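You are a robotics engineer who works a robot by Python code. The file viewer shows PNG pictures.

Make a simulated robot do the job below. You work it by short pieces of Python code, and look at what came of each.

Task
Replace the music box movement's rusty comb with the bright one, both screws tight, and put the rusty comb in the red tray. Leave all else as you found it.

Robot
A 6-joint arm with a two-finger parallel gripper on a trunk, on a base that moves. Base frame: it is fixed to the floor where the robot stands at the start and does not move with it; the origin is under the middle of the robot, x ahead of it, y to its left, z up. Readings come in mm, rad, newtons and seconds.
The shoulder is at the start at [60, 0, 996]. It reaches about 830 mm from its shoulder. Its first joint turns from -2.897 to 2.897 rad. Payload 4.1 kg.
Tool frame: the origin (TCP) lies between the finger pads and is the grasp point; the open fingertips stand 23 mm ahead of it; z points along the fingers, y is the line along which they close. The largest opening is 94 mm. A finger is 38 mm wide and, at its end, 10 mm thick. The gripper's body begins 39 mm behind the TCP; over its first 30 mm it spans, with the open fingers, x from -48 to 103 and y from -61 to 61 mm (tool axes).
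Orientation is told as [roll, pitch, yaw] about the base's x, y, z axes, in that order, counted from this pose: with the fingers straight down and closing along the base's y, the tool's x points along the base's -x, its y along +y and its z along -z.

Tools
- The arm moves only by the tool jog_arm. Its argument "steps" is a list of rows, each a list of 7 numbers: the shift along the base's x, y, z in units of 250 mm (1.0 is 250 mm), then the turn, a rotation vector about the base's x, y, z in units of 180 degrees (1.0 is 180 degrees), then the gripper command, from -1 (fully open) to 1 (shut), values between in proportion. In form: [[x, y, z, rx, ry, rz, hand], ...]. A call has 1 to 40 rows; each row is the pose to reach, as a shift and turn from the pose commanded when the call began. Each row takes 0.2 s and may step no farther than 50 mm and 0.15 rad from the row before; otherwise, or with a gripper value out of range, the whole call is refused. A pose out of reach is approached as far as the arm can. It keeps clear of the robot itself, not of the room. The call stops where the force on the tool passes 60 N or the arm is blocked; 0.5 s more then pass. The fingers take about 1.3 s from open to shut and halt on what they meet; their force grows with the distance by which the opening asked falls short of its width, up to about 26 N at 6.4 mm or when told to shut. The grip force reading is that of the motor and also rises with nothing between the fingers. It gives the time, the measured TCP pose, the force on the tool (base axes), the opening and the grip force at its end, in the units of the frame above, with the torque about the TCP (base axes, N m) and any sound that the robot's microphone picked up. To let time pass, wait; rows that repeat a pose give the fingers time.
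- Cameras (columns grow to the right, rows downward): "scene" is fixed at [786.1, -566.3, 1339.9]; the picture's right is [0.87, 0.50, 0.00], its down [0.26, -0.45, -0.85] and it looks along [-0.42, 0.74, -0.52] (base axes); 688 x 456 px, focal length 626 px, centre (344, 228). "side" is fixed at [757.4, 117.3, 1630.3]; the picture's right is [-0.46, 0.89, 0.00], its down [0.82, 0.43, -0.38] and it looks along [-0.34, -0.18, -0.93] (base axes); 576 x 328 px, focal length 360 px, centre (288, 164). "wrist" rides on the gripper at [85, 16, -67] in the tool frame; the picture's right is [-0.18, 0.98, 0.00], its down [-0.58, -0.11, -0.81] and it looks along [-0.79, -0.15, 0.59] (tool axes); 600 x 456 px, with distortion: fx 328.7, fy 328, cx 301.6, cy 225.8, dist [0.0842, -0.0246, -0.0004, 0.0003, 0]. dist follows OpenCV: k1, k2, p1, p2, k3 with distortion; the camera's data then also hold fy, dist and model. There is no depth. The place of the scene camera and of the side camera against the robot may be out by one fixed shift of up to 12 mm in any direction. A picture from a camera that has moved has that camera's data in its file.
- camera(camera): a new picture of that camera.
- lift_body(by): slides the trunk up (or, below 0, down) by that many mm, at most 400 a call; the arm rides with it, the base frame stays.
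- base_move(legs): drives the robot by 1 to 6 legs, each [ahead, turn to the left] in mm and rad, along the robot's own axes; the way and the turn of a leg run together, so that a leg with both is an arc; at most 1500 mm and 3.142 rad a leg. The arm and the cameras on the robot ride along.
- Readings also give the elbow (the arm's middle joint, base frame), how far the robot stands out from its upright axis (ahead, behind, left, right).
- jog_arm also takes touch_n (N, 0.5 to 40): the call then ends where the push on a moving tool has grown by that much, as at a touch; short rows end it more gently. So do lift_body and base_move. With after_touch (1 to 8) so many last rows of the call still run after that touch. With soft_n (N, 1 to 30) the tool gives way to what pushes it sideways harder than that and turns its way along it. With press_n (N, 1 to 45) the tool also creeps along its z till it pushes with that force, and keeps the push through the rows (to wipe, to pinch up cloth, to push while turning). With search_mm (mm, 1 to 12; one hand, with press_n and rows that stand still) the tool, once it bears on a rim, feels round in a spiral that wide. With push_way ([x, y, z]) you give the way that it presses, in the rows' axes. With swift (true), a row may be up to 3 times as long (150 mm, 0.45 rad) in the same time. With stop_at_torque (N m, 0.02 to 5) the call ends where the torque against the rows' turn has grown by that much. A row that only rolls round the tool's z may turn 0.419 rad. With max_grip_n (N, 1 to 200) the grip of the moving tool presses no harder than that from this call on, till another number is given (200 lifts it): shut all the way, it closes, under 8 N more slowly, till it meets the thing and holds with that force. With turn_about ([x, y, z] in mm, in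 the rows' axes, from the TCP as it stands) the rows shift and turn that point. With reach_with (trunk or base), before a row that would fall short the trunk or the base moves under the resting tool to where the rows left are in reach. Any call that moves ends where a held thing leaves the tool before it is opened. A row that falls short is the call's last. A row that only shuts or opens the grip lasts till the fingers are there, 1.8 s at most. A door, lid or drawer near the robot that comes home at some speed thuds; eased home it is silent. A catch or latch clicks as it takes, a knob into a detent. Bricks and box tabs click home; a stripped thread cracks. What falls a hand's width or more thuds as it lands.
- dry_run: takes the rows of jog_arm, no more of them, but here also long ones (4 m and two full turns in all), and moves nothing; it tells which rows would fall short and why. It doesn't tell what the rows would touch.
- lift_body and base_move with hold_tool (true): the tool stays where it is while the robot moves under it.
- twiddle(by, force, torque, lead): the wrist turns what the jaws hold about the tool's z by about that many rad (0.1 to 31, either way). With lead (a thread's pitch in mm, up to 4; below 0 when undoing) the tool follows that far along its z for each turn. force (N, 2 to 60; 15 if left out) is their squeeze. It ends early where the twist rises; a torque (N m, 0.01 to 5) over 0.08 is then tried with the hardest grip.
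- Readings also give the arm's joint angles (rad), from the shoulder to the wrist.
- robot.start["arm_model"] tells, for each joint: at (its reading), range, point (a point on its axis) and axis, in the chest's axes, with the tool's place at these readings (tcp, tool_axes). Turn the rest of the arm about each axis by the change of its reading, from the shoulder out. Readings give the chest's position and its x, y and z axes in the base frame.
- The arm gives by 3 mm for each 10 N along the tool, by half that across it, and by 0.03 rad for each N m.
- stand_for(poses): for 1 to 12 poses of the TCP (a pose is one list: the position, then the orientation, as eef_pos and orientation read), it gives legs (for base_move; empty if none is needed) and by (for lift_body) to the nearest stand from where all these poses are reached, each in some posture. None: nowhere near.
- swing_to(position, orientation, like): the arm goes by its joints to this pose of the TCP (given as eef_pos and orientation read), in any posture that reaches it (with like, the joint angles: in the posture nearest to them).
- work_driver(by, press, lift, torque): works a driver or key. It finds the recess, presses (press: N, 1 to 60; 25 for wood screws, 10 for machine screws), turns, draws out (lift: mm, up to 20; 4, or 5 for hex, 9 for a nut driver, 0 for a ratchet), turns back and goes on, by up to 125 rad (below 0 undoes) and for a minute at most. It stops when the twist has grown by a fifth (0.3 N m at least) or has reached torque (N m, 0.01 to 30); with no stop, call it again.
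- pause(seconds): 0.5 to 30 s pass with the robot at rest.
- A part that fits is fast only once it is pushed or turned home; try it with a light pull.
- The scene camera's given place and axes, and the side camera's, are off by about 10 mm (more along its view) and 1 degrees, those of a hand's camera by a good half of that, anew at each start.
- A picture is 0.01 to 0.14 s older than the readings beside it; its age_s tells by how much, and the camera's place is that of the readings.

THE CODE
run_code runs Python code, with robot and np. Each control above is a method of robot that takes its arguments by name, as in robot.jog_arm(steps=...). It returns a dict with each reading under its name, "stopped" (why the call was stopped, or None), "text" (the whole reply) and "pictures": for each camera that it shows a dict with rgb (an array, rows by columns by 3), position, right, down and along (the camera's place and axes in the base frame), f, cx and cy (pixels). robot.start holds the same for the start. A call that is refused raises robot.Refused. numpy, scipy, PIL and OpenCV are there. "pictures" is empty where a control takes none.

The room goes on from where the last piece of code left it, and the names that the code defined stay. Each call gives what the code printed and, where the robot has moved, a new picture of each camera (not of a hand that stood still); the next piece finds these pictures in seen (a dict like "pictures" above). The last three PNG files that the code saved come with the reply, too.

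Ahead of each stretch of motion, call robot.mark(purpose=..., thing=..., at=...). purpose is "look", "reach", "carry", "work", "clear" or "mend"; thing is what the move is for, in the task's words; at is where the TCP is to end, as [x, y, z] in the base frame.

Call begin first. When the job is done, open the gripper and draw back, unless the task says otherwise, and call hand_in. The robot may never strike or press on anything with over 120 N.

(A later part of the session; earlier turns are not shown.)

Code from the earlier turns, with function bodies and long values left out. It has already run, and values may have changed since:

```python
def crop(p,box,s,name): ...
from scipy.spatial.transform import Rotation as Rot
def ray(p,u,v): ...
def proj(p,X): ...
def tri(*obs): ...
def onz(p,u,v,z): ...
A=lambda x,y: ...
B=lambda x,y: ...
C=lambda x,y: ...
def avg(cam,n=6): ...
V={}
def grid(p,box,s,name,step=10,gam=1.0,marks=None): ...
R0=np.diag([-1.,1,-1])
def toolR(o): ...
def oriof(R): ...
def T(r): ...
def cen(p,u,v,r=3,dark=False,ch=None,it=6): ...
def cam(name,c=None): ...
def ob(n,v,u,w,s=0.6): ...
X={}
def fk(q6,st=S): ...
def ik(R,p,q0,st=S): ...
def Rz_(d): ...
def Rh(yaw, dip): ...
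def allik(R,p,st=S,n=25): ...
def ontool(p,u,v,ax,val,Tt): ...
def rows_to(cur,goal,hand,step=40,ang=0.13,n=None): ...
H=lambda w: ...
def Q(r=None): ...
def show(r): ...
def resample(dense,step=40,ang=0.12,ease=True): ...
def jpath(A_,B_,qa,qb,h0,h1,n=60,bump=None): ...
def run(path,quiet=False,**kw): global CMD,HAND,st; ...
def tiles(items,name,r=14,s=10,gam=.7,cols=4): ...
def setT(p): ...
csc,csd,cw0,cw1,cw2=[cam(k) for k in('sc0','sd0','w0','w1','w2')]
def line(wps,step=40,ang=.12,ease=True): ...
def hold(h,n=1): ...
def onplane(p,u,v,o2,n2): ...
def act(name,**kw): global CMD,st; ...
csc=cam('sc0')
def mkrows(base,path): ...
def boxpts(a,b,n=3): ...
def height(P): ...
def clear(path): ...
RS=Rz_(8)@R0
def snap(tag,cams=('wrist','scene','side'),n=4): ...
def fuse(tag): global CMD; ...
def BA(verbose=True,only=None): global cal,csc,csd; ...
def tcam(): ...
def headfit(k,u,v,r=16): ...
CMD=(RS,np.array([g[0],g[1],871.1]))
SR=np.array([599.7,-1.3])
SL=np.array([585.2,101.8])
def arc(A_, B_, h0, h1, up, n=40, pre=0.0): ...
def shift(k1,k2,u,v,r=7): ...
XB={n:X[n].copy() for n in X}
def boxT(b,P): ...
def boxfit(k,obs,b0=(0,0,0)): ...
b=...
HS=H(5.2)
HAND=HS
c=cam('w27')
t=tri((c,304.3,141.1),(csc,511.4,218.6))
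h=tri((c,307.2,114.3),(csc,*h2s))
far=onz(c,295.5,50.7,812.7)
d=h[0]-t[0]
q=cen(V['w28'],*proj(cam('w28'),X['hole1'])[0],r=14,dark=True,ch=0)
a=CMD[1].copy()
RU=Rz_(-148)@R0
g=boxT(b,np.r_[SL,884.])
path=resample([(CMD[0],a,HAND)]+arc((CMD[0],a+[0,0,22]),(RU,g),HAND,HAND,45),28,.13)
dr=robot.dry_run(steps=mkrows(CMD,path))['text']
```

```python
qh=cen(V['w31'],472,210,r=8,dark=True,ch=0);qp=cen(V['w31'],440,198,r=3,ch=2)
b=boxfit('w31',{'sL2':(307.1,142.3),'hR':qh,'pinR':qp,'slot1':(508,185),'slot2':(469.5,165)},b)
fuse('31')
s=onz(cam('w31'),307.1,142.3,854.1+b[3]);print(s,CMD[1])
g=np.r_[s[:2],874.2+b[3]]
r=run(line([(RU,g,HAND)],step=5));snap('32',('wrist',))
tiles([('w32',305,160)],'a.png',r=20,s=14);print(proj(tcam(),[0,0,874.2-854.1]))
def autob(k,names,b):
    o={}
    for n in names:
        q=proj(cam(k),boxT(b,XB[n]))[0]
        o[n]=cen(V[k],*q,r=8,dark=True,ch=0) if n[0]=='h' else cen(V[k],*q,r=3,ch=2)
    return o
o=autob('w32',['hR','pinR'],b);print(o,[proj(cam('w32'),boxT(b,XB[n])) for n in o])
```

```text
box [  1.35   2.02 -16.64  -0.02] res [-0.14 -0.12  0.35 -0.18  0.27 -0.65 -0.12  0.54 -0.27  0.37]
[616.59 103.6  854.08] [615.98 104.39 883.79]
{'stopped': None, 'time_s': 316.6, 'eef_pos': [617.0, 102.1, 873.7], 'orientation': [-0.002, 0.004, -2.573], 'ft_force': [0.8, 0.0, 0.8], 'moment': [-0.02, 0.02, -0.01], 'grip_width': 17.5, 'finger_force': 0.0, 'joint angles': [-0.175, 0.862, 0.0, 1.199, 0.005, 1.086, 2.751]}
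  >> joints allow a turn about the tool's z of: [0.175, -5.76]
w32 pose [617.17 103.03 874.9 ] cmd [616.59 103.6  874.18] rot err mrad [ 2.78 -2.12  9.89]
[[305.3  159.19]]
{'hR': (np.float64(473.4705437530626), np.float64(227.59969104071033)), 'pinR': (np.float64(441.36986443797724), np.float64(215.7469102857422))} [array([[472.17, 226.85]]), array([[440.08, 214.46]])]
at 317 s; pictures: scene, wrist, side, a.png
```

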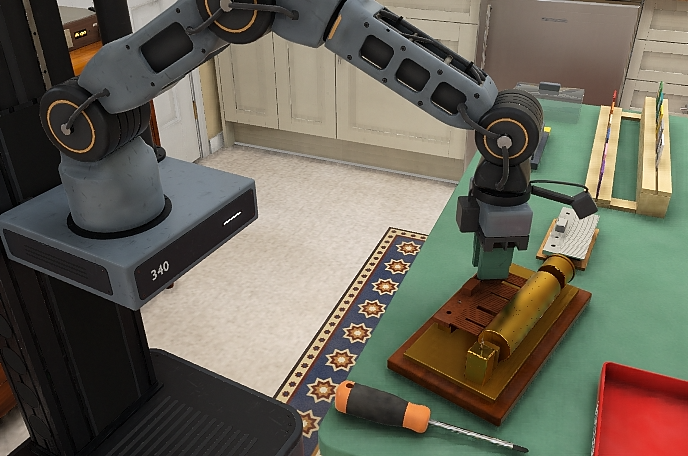

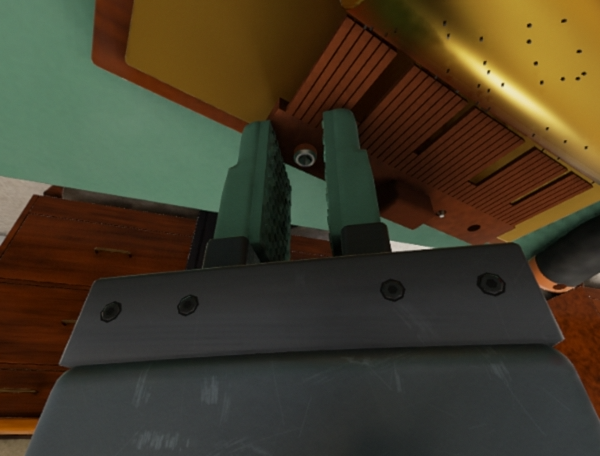

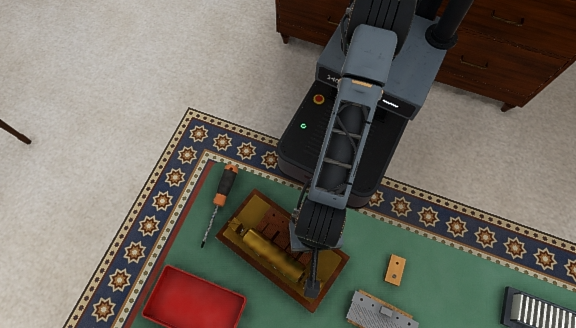

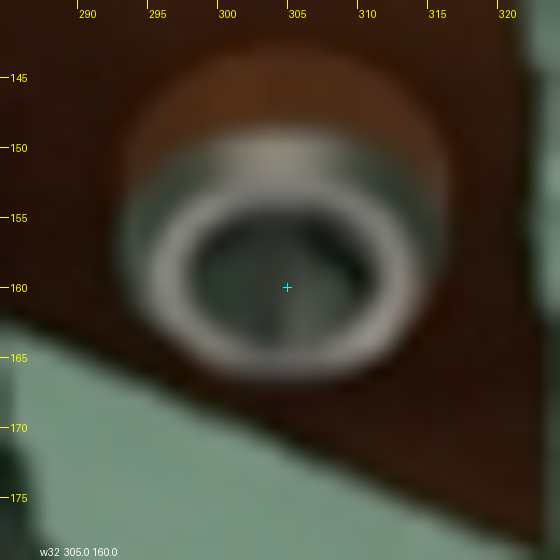

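```python
def roll(ang,dz,h,per=.38):
    n=int(np.ceil(abs(ang)/per))+1;w=np.ones(n);w[0]=w[-1]=.5;s=np.cumsum(w)/w.sum()
    return [(Rot.from_rotvec([0,0,ang*t]).as_matrix()@CMD[0],CMD[1]+[0,0,dz*t],h) for t in s]
HG=H(3.6)
robot.mark(purpose='work',thing='left comb screw: spin it out',at=list(g+[0,0,4]))
GL=g.copy()
r=run(hold(HG))
r=run(roll(5.45,.85,HG),stop_at_torque=.2)
snap('33',('wrist','scene'))
tiles([('w33',305,160)],'a.png',r=20,s=14)
print([shift('sc27','sc33',*q) for q in[(388,362),(499,421),(591,294)]],[shift('sc27','sc31',*q) for q in[(388,362),(499,421),(591,294)]])
```

```text
{'stopped': None, 'time_s': 317.6, 'eef_pos': [616.6, 101.6, 874.2], 'orientation': [0.0, 0.004, -2.573], 'ft_force': [-1.0, -0.7, 1.1], 'moment': [-0.02, 0.05, 0.01], 'grip_width': 7.5, 'finger_force': 20.6, 'joint angles': [-0.175, 0.86, 0.0, 1.201, 0.003, 1.086, 2.751]}
  >> mean force: [-0.83, -0.37, 1.07] | joints allow a turn about the tool's z of: [0.175, -5.76]
{'stopped': None, 'time_s': 321.1, 'eef_pos': [618.0, 103.5, 874.3], 'orientation': [-0.002, -0.005, 2.876], 'ft_force': [-1.4, 0.1, 1.0], 'moment': [0.0, 0.05, -0.02], 'grip_width': 7.4, 'finger_force': 20.6, 'joint angles': [-0.175, 0.864, 0.0, 1.194, 0.003, 1.094, -2.698]}
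  >> joints allow a turn about the tool's z of: [5.585, -0.175]
w33 pose [617.48 103.62 874.32] cmd [616.59 103.6  875.03] rot err mrad [2.31 4.04 9.25]
[array([0.01, 0.11]), array([-0.04, -0.11]), array([ 0.  , -0.03])] [array([0.02, 0.09]), array([-0.01, -0.08]), array([-0.03, -0.03])]
at 321 s; pictures: scene, wrist, side, a.png
```

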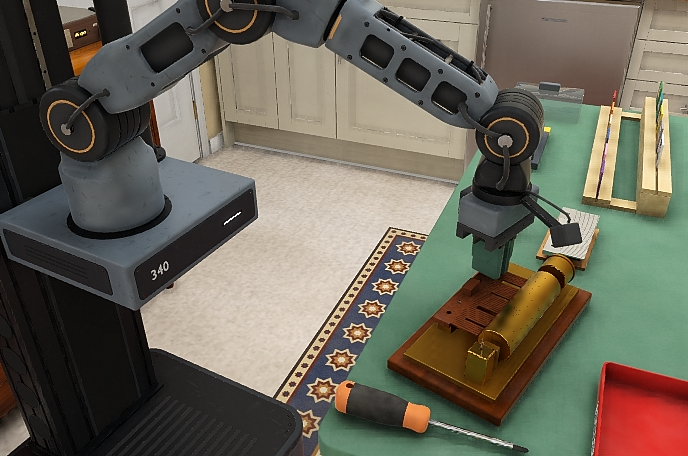

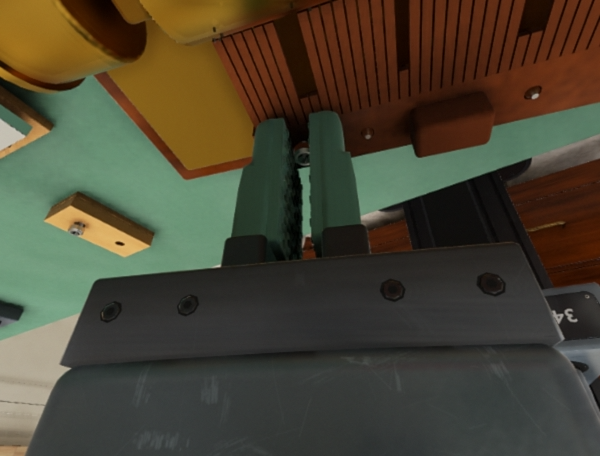

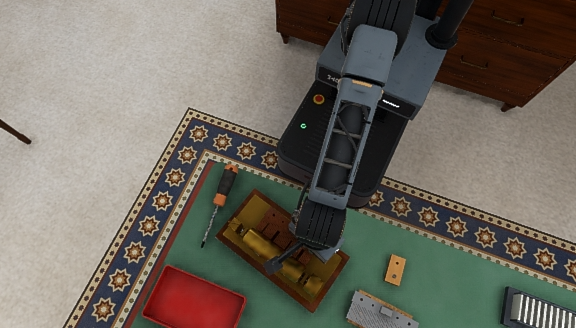

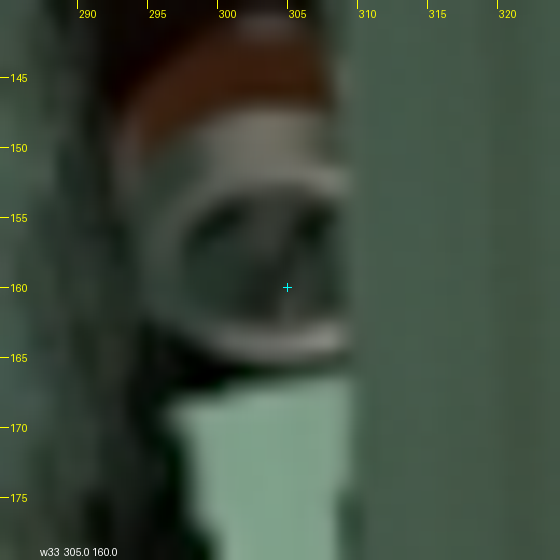

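```python
HO=H(15)
def back(ang,zend,lift=3.):
    # open, rise over the pin, wind back, come down
    R,p=CMD[0],CMD[1].copy()
    pa=[(R,p,HO)];zt=max(p[2],zend)+lift
    rl=roll(ang,0,HO)
    pa+=[(R,np.r_[p[:2],zt],HO)]+[(Ri,np.r_[p[:2],zt],HO) for Ri,_,_ in rl]+[(rl[-1][0],np.r_[p[:2],zend],HO)]
    return run(pa,quiet=True)
for i in range(2):
    r=back(-5.45,GL[2]+.3*(i+1))
    if r['stopped']:show(r);break
    snap(f'34{i}',('wrist',),2)
    r=run(hold(HG),quiet=True)
    r=run(roll(5.45,.85,HG),stop_at_torque=.2)
    if r['stopped']:break
snap('35',('wrist','scene'))
tiles([('w32',305,155),('w340',305,155),('w341',305,155),('w35',305,155)],'a.png',r=20,s=8)
print([shift('sc27','sc35',*q) for q in[(388,362),(499,421),(591,294)]])
```

```text
w340 pose [617.23 103.68 874.68] cmd [616.59 103.6  874.48] rot err mrad [-1.05 -0.33  4.29]
{'stopped': None, 'time_s': 330.0, 'eef_pos': [617.7, 103.0, 876.5], 'orientation': [-0.004, 0.005, 2.873], 'ft_force': [-1.7, 0.0, 1.3], 'moment': [-0.04, 0.0, -0.01], 'grip_width': 7.4, 'finger_force': 20.1, 'joint angles': [-0.175, 0.859, 0.0, 1.201, 0.003, 1.086, -2.698]}
  >> joints allow a turn about the tool's z of: [5.585, -0.175]
w341 pose [618.65 103.6  874.24] cmd [616.59 103.6  874.78] rot err mrad [-2.86 -3.28  2.79]
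{'stopped': None, 'time_s': 338.8, 'eef_pos': [617.1, 102.5, 876.0], 'orientation': [0.001, -0.001, 2.876], 'ft_force': [-1.6, -0.2, 0.5], 'moment': [-0.02, 0.07, 0.01], 'grip_width': 8.1, 'finger_force': 19.4, 'joint angles': [-0.175, 0.862, 0.0, 1.196, 0.002, 1.091, -2.695]}
  >> joints allow a turn about the tool's z of: [5.585, -0.175]
w35 pose [617.06 102.71 875.75] cmd [616.59 103.6  875.63] rot err mrad [-0.    1.73  8.44]
[array([0.01, 0.11]), array([-0.02, -0.12]), array([-0.03, -0.01])]
at 339 s; pictures: scene, wrist, side, a.png
```

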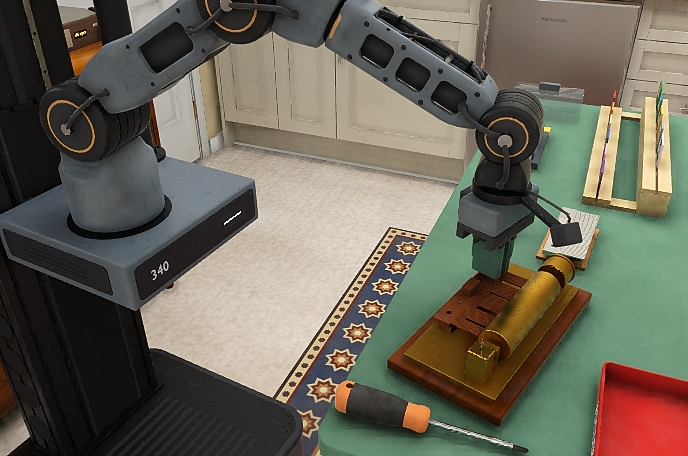

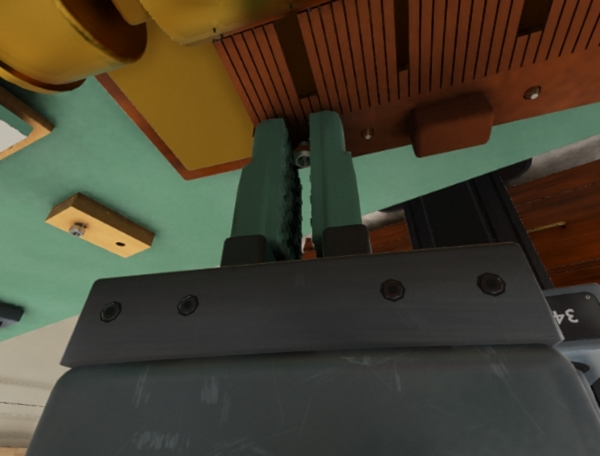

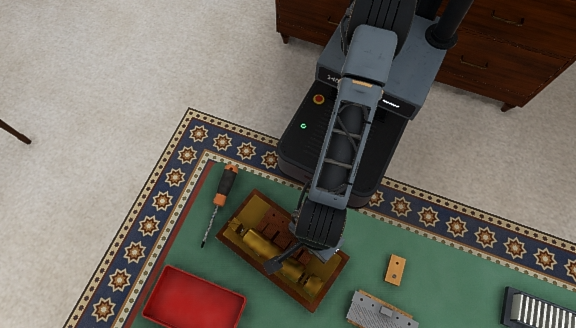

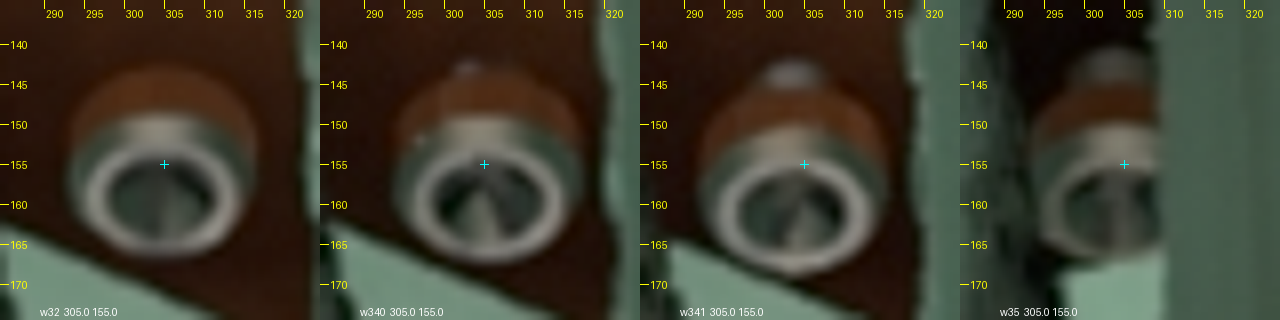

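```python
r=back(-5.45,GL[2]+.3)
snap('36',('wrist',),2)
r=run(hold(HG),quiet=True)
r=run(roll(5.45,1.5,HG),stop_at_torque=.2)
snap('37',('wrist',),2)
if not r['stopped']:
    robot.mark(purpose='carry',thing='left comb screw to the two-hole block',at=list(X['hole1']+[0,0,25]))
    C0=CMD
    r=run(line([(CMD[0],CMD[1]+[0,0,12],HG)],step=1.5,ease=False),touch_n=3)
snap('38',('wrist','scene'))
tiles([('w36',305,150),('w37',305,150),('w38',305,150)],'a.png',r=30,s=7,gam=.6)
print([shift('sc27','sc38',*q) for q in[(388,362),(499,421),(591,294)]])
```

```text
w36 pose [617.5  104.15 874.75] cmd [616.59 103.6  874.48] rot err mrad [-2.03 -2.73  1.43]
{'stopped': None, 'time_s': 348.0, 'eef_pos': [617.6, 103.0, 876.2], 'orientation': [-0.003, -0.005, 2.873], 'ft_force': [-0.7, -0.1, -0.6], 'moment': [-0.01, 0.01, -0.03], 'grip_width': 8.0, 'finger_force': 17.8, 'joint angles': [-0.175, 0.862, 0.0, 1.19, 0.005, 1.098, -2.697]}
  >> joints allow a turn about the tool's z of: [5.585, -0.175]
w37 pose [617.94 103.52 876.53] cmd [616.59 103.6  875.98] rot err mrad [4.23 3.3  5.77]
{'stopped': None, 'time_s': 350.0, 'eef_pos': [617.5, 103.0, 888.2], 'orientation': [-0.005, -0.003, 2.87], 'ft_force': [0.1, -0.8, 0.4], 'moment': [-0.02, 0.03, -0.01], 'grip_width': 8.0, 'finger_force': 17.8, 'joint angles': [-0.175, 0.846, 0.0, 1.185, 0.005, 1.119, -2.693]}
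  >> joints allow a turn about the tool's z of: [5.585, -0.175]
w38 pose [618.12 103.2  888.25] cmd [616.59 103.6  887.98] rot err mrad [4.44 3.19 2.83]
[array([0.01, 0.08]), array([-0.03, -0.12]), array([-0.04, -0.01])]
at 350 s; pictures: scene, wrist, side, a.png
```

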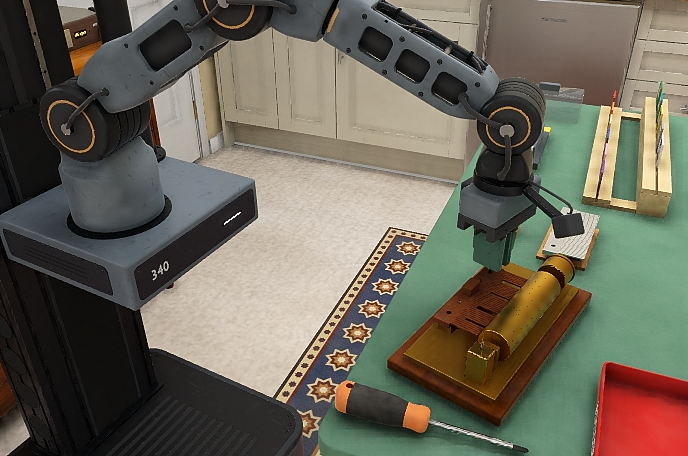

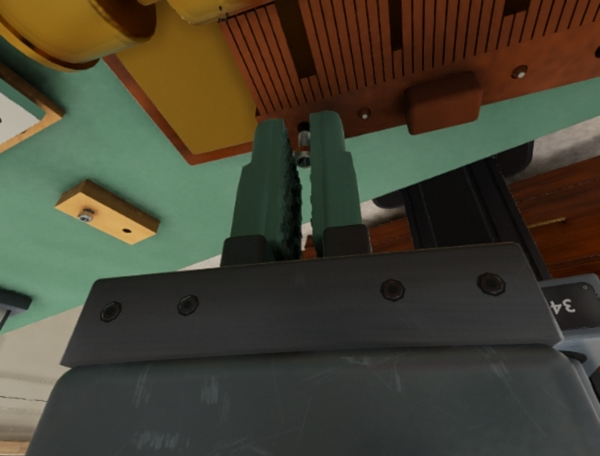

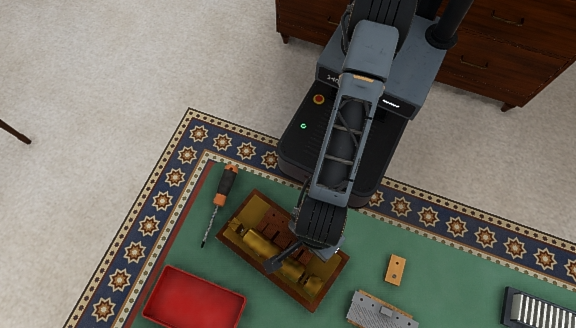

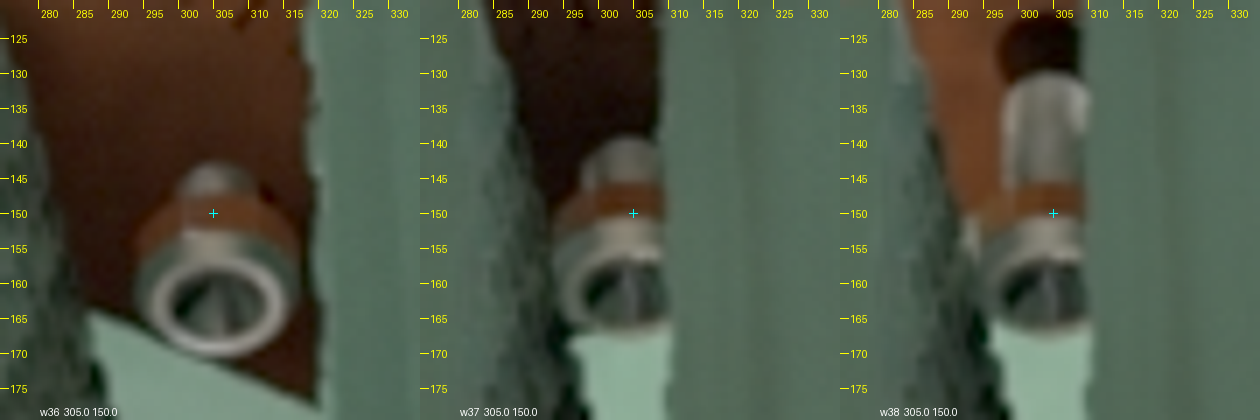

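```python
fuse('38')
g=X['hole1']+[-.5,0,35+10]
p2=resample(arc(CMD,(RS,g),HG,HG,35),28,.13)
r=run(p2);snap('39')
grid(V['w39'],(240,70,380,190),8,'a.png',10,.7,proj(cam('w39'),[X['hole1'],X['hole2']]))
grid(V['sc39'],(470,195,525,240),16,'b.png',5,.8)
```

```text
{'stopped': None, 'time_s': 355.0, 'eef_pos': [561.7, 285.1, 856.4], 'orientation': [0.002, 0.002, 0.145], 'ft_force': [-0.5, 0.1, 0.1], 'moment': [-0.02, 0.02, -0.03], 'grip_width': 8.0, 'finger_force': 18.0, 'joint angles': [-0.506, 0.922, 0.0, 1.145, 0.007, 1.084, 0.365]}
  >> joints allow a turn about the tool's z of: [2.618, -3.316]
w39 pose [562.01 285.65 856.71] cmd [561.69 286.23 857.67] rot err mrad [1.33 0.97 4.93]
at 355 s; pictures: scene, wrist, side, a.png, b.png
```

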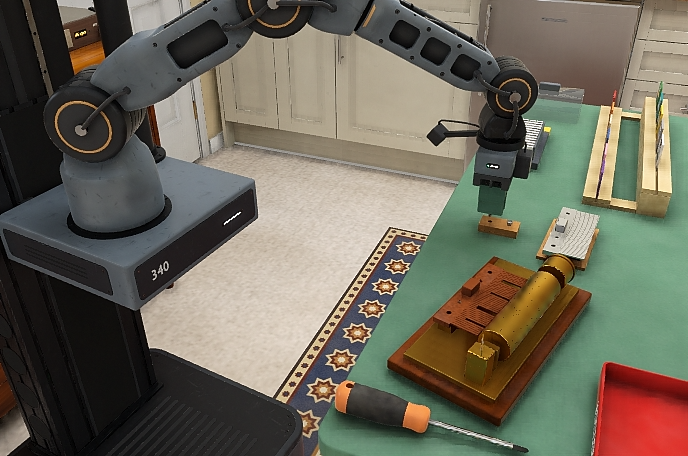

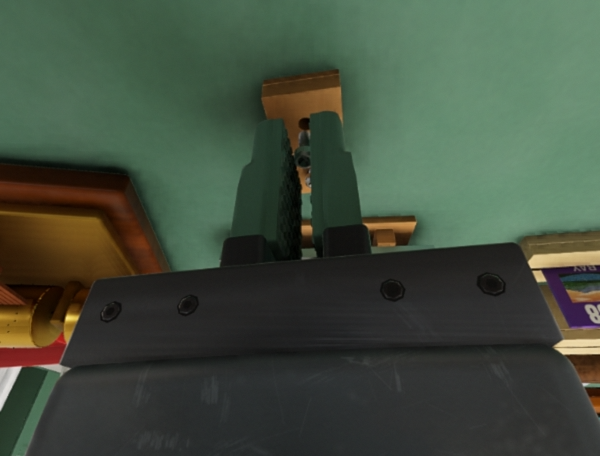

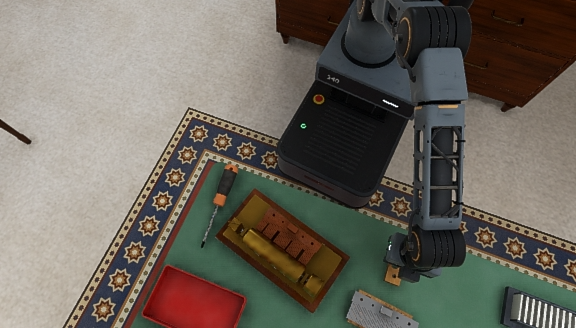

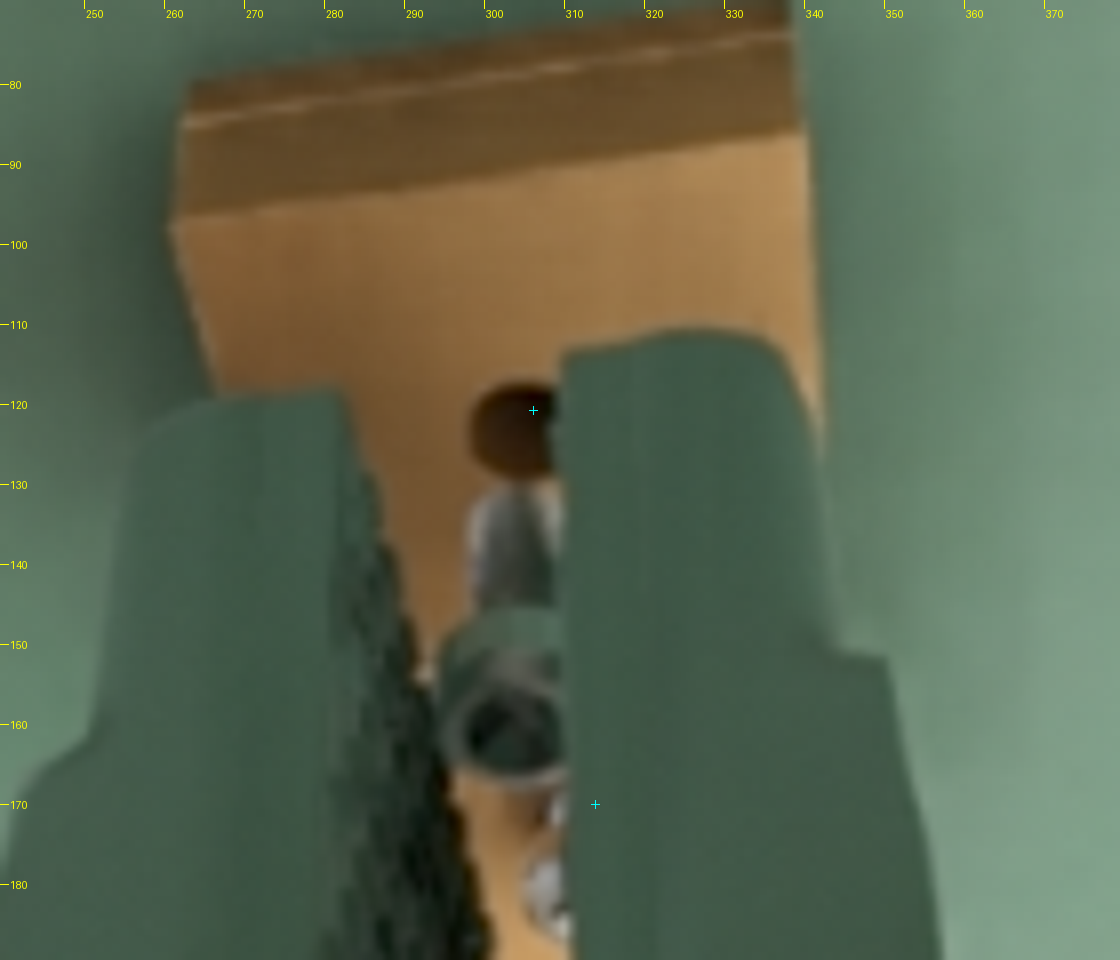

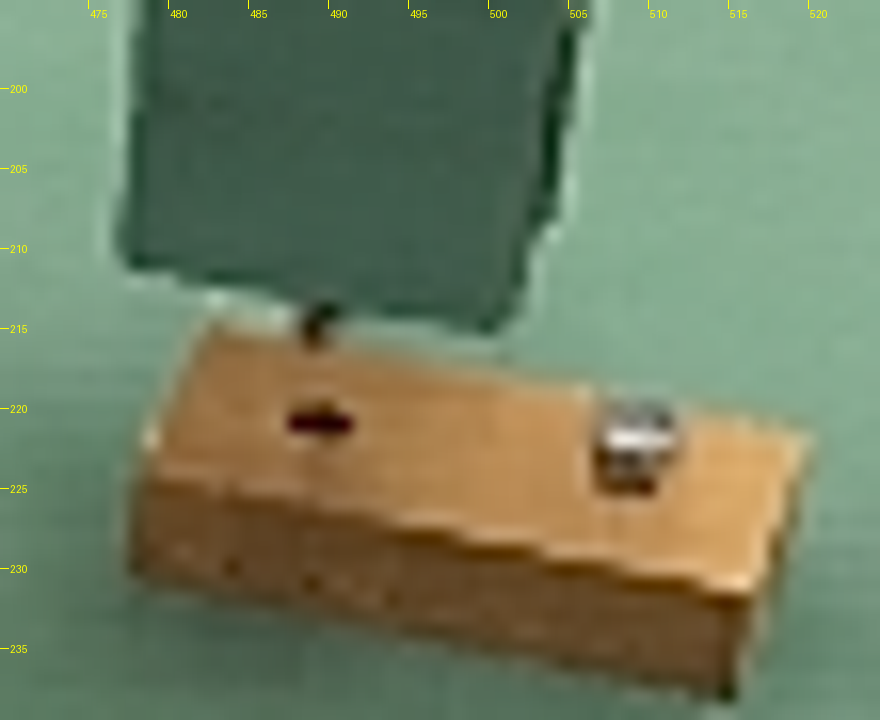

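```python
c=cam('w39');R,p=V['w39']['T']
t=tri((c,304,134.3),(csc,490,215.7));h=tri((c,305.4,123.2),(csc,489.6,221));print(t,h,R.T@(t[0]-p),h[0]-t[0])
d=h[0]-t[0];fuse('39')
r=run(line([(CMD[0],CMD[1]+d+[0,0,2.2],HG)],step=5));snap('40',('wrist','scene'))
tiles([('w28',305,140),('w40',305,140),('sc28',508,224),('sc40',489.6,221)],'a.png',r=20,s=12,gam=.6,cols=2)
```

```text
(array([561.76, 285.43, 822.47]), array([0.33, 0.33])) (array([562.69, 285.75, 813.18]), array([0.3, 0.3])) [ 0.25 -0.23 34.24] [ 0.93  0.32 -9.29]
{'stopped': None, 'time_s': 355.7, 'eef_pos': [562.0, 287.1, 850.2], 'orientation': [0.002, 0.001, 0.145], 'ft_force': [0.5, 0.2, 0.6], 'moment': [0.01, 0.0, -0.01], 'grip_width': 8.0, 'finger_force': 17.3, 'joint angles': [-0.506, 0.934, 0.0, 1.14, 0.007, 1.075, 0.361]}
  >> joints allow a turn about the tool's z of: [2.618, -3.316]
w40 pose [562.04 287.28 850.03] cmd [562.94 285.97 849.62] rot err mrad [-0.5   0.43  0.24]
at 356 s; pictures: scene, wrist, side, a.png
```

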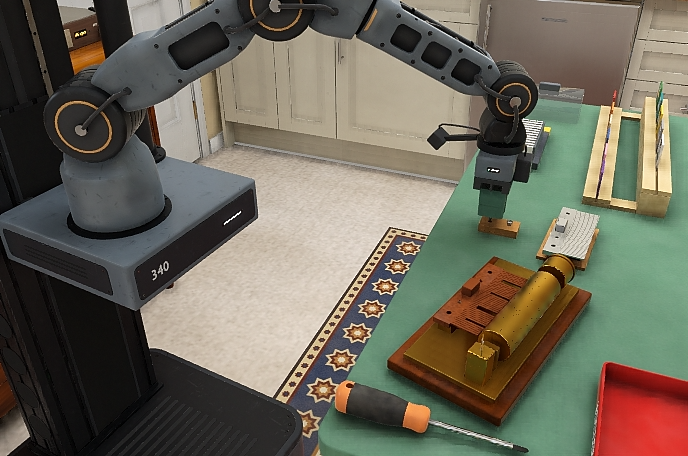

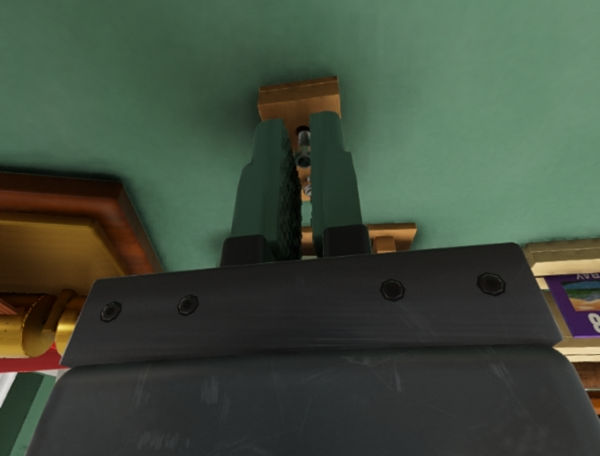

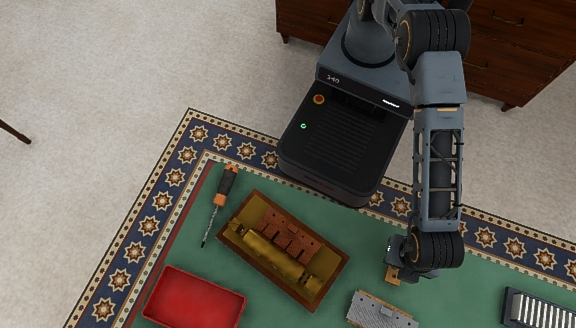

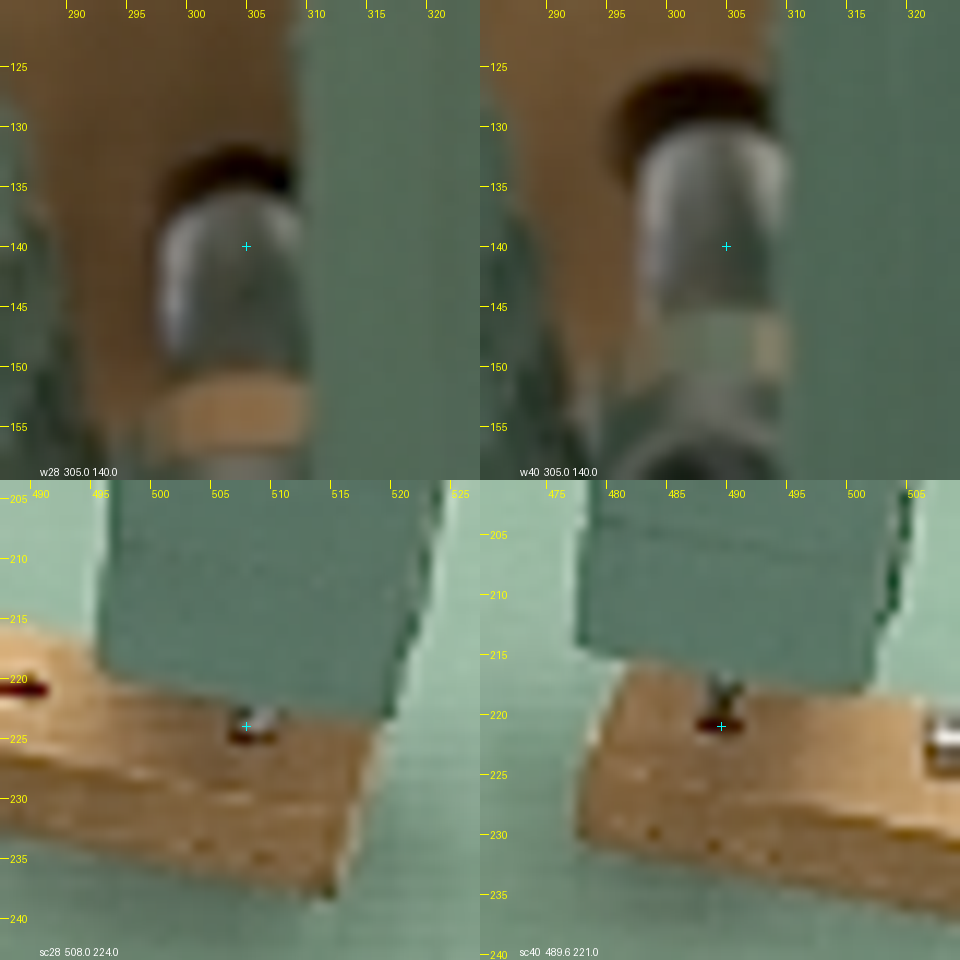

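```python
a=CMD[1]+RS@np.array([0,-.65,0])
r=run([(CMD[0],a+[0,0,-.6],HG)]+[(CMD[0],a+[0,0,-z],HG) for z in np.linspace(1.6,11,9)],touch_n=2)
snap('41',('wrist',))
tiles([('w29',305,150),('w41',305,150)],'a.png',r=25,s=10,gam=.6)
# table leg and tray for the base move
print('leg',tri((cam('w0'),374,57),(cam('w2'),340,258)))
grid(V['w0'],(330,0,430,110),8,'b.png',10,.6)
print([onz(csd,*q,827) for q in[(166,265),(246,297),(142,313)]])
```

```text
{'stopped': None, 'time_s': 358.1, 'eef_pos': [563.4, 285.5, 839.5], 'orientation': [0.002, 0.001, 0.145], 'ft_force': [-0.3, -0.8, -0.1], 'moment': [-0.03, 0.0, 0.02], 'grip_width': 8.0, 'finger_force': 18.3, 'joint angles': [-0.504, 0.951, 0.0, 1.145, 0.007, 1.054, 0.36]}
  >> joints allow a turn about the tool's z of: [2.618, -3.316]
w41 pose [562.56 285.78 839.08] cmd [563.03 285.32 838.62] rot err mrad [-0.07  1.02  1.66]
leg (array([ 579.31, -145.36,  607.85]), array([0.6, 0.6]))
[array([ 802.26, -153.3 ,  827.  ]), array([777.77,  31.06, 827.  ]), array([ 903.64, -141.4 ,  827.  ])]
at 358 s; pictures: scene, wrist, side, a.png, b.png
```

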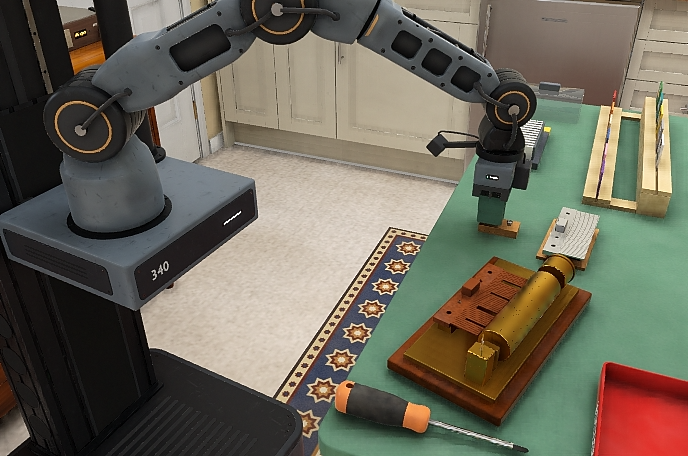

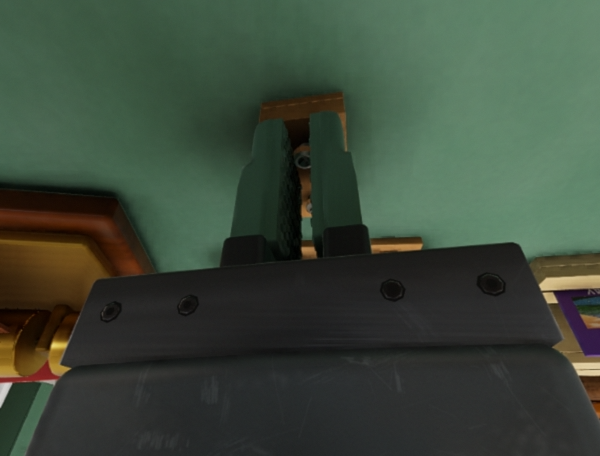

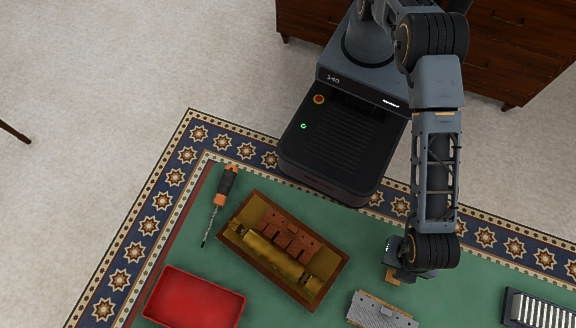

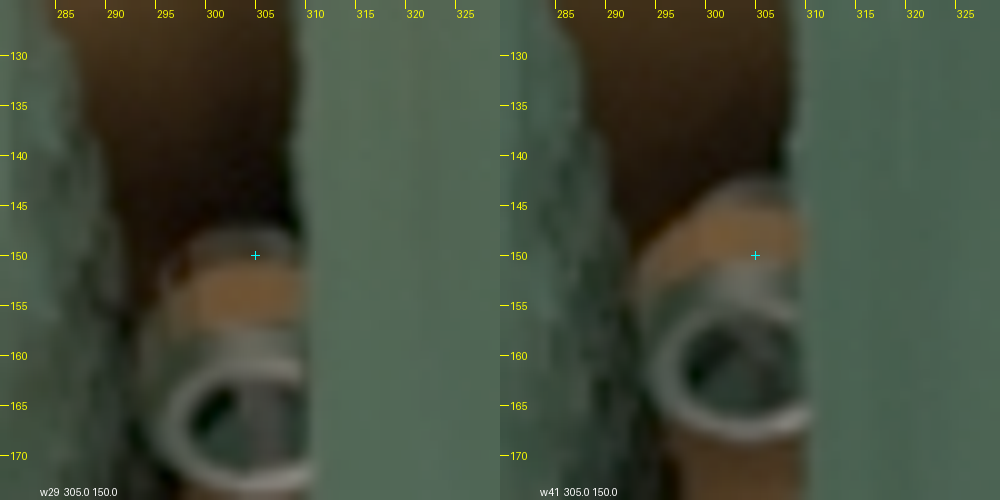

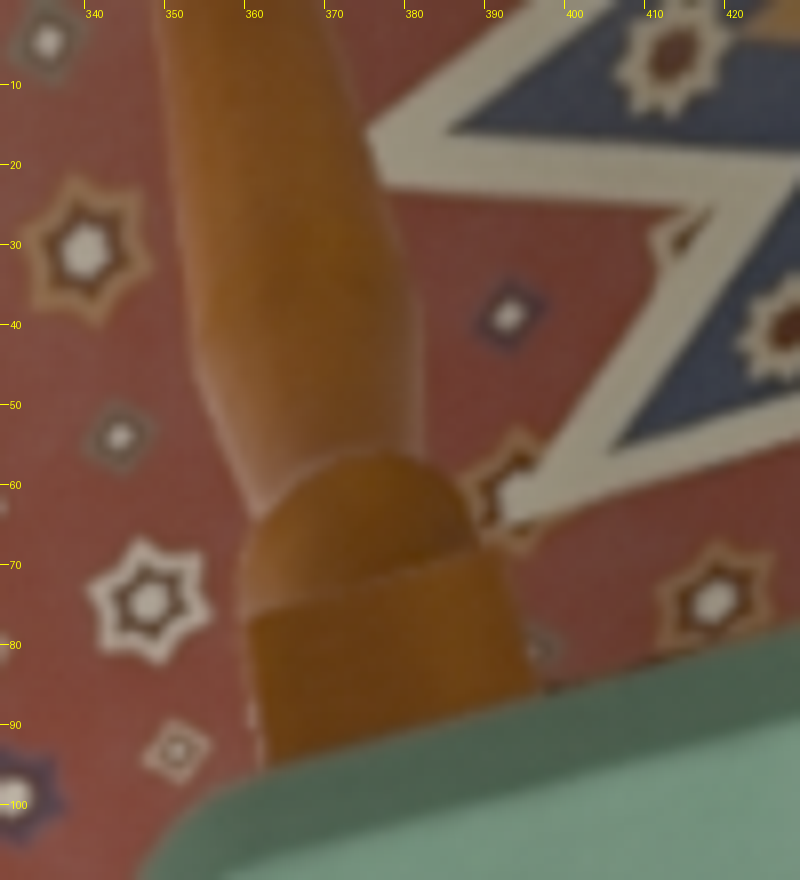

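```python
fuse('41')
robot.mark(purpose='clear',thing='left comb screw in the block',at=list(CMD[1]+[0,0,20]))
r=run(hold(H(17)));snap('42',('wrist',))
a=CMD[1].copy()
XB['lug']=np.r_[(SR+SL)/2,861.]
yawB0=np.degrees(np.arctan2(SR[0]-SL[0],SL[1]-SR[1]));print(yawB0)
RC=Rz_(90+yawB0+b[2])@R0
g=boxT(b,XB['lug']);g[2]=896
robot.mark(purpose='reach',thing='rusty comb',at=[g[0],g[1],874])
path=resample([(CMD[0],a,HAND)]+arc((CMD[0],a+[0,0,22]),(RC,g),HAND,H(26),35),28,.13)
r=run(path);snap('43')
grid(V['w43'],(0,0,600,280),2.5,'a.png',20,.7,proj(cam('w43'),boxT(b,[XB[n] for n in('hL','pinL','pinR','hR','slot1','slot2','lug')])))
grid(V['w43'],(240,60,380,190),8,'b.png',10,.6,proj(cam('w43'),boxT(b,[XB[n] for n in('hL','pinL','pinR','hR','slot1','slot2','lug')])))
tiles([('w42',305,160),('sc43',499,220)],'c.png',r=20,s=10)
```

```text
{'stopped': None, 'time_s': 358.9, 'eef_pos': [563.5, 285.6, 839.6], 'orientation': [0.002, 0.001, 0.145], 'ft_force': [-0.3, -0.2, 0.6], 'moment': [-0.04, -0.01, -0.02], 'grip_width': 17.1, 'finger_force': 0.1, 'joint angles': [-0.504, 0.951, 0.0, 1.145, 0.007, 1.052, 0.36]}
  >> mean force: [0.12, 0.26, -0.13] | joints allow a turn about the tool's z of: [2.618, -3.316]
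w42 pose [562.7  285.88 839.18] cmd [562.56 285.78 839.08] rot err mrad [-0.01 -0.57  0.  ]
8.005580345344526
{'stopped': None, 'time_s': 361.9, 'eef_pos': [608.0, 51.1, 894.9], 'orientation': [0.005, 0.001, 1.415], 'ft_force': [0.1, 0.7, -0.3], 'moment': [-0.02, 0.01, 0.0], 'grip_width': 24.1, 'finger_force': 0.0, 'joint angles': [-0.089, 0.78, 0.0, 1.276, 0.002, 1.096, -1.323]}
  >> joints allow a turn about the tool's z of: [4.189, -1.571]
w43 pose [608.02  52.19 895.1 ] cmd [608.86  52.19 896.  ] rot err mrad [ 1.1   4.29 -5.23]
at 362 s; pictures: scene, wrist, side, a.png, b.png, c.png
```

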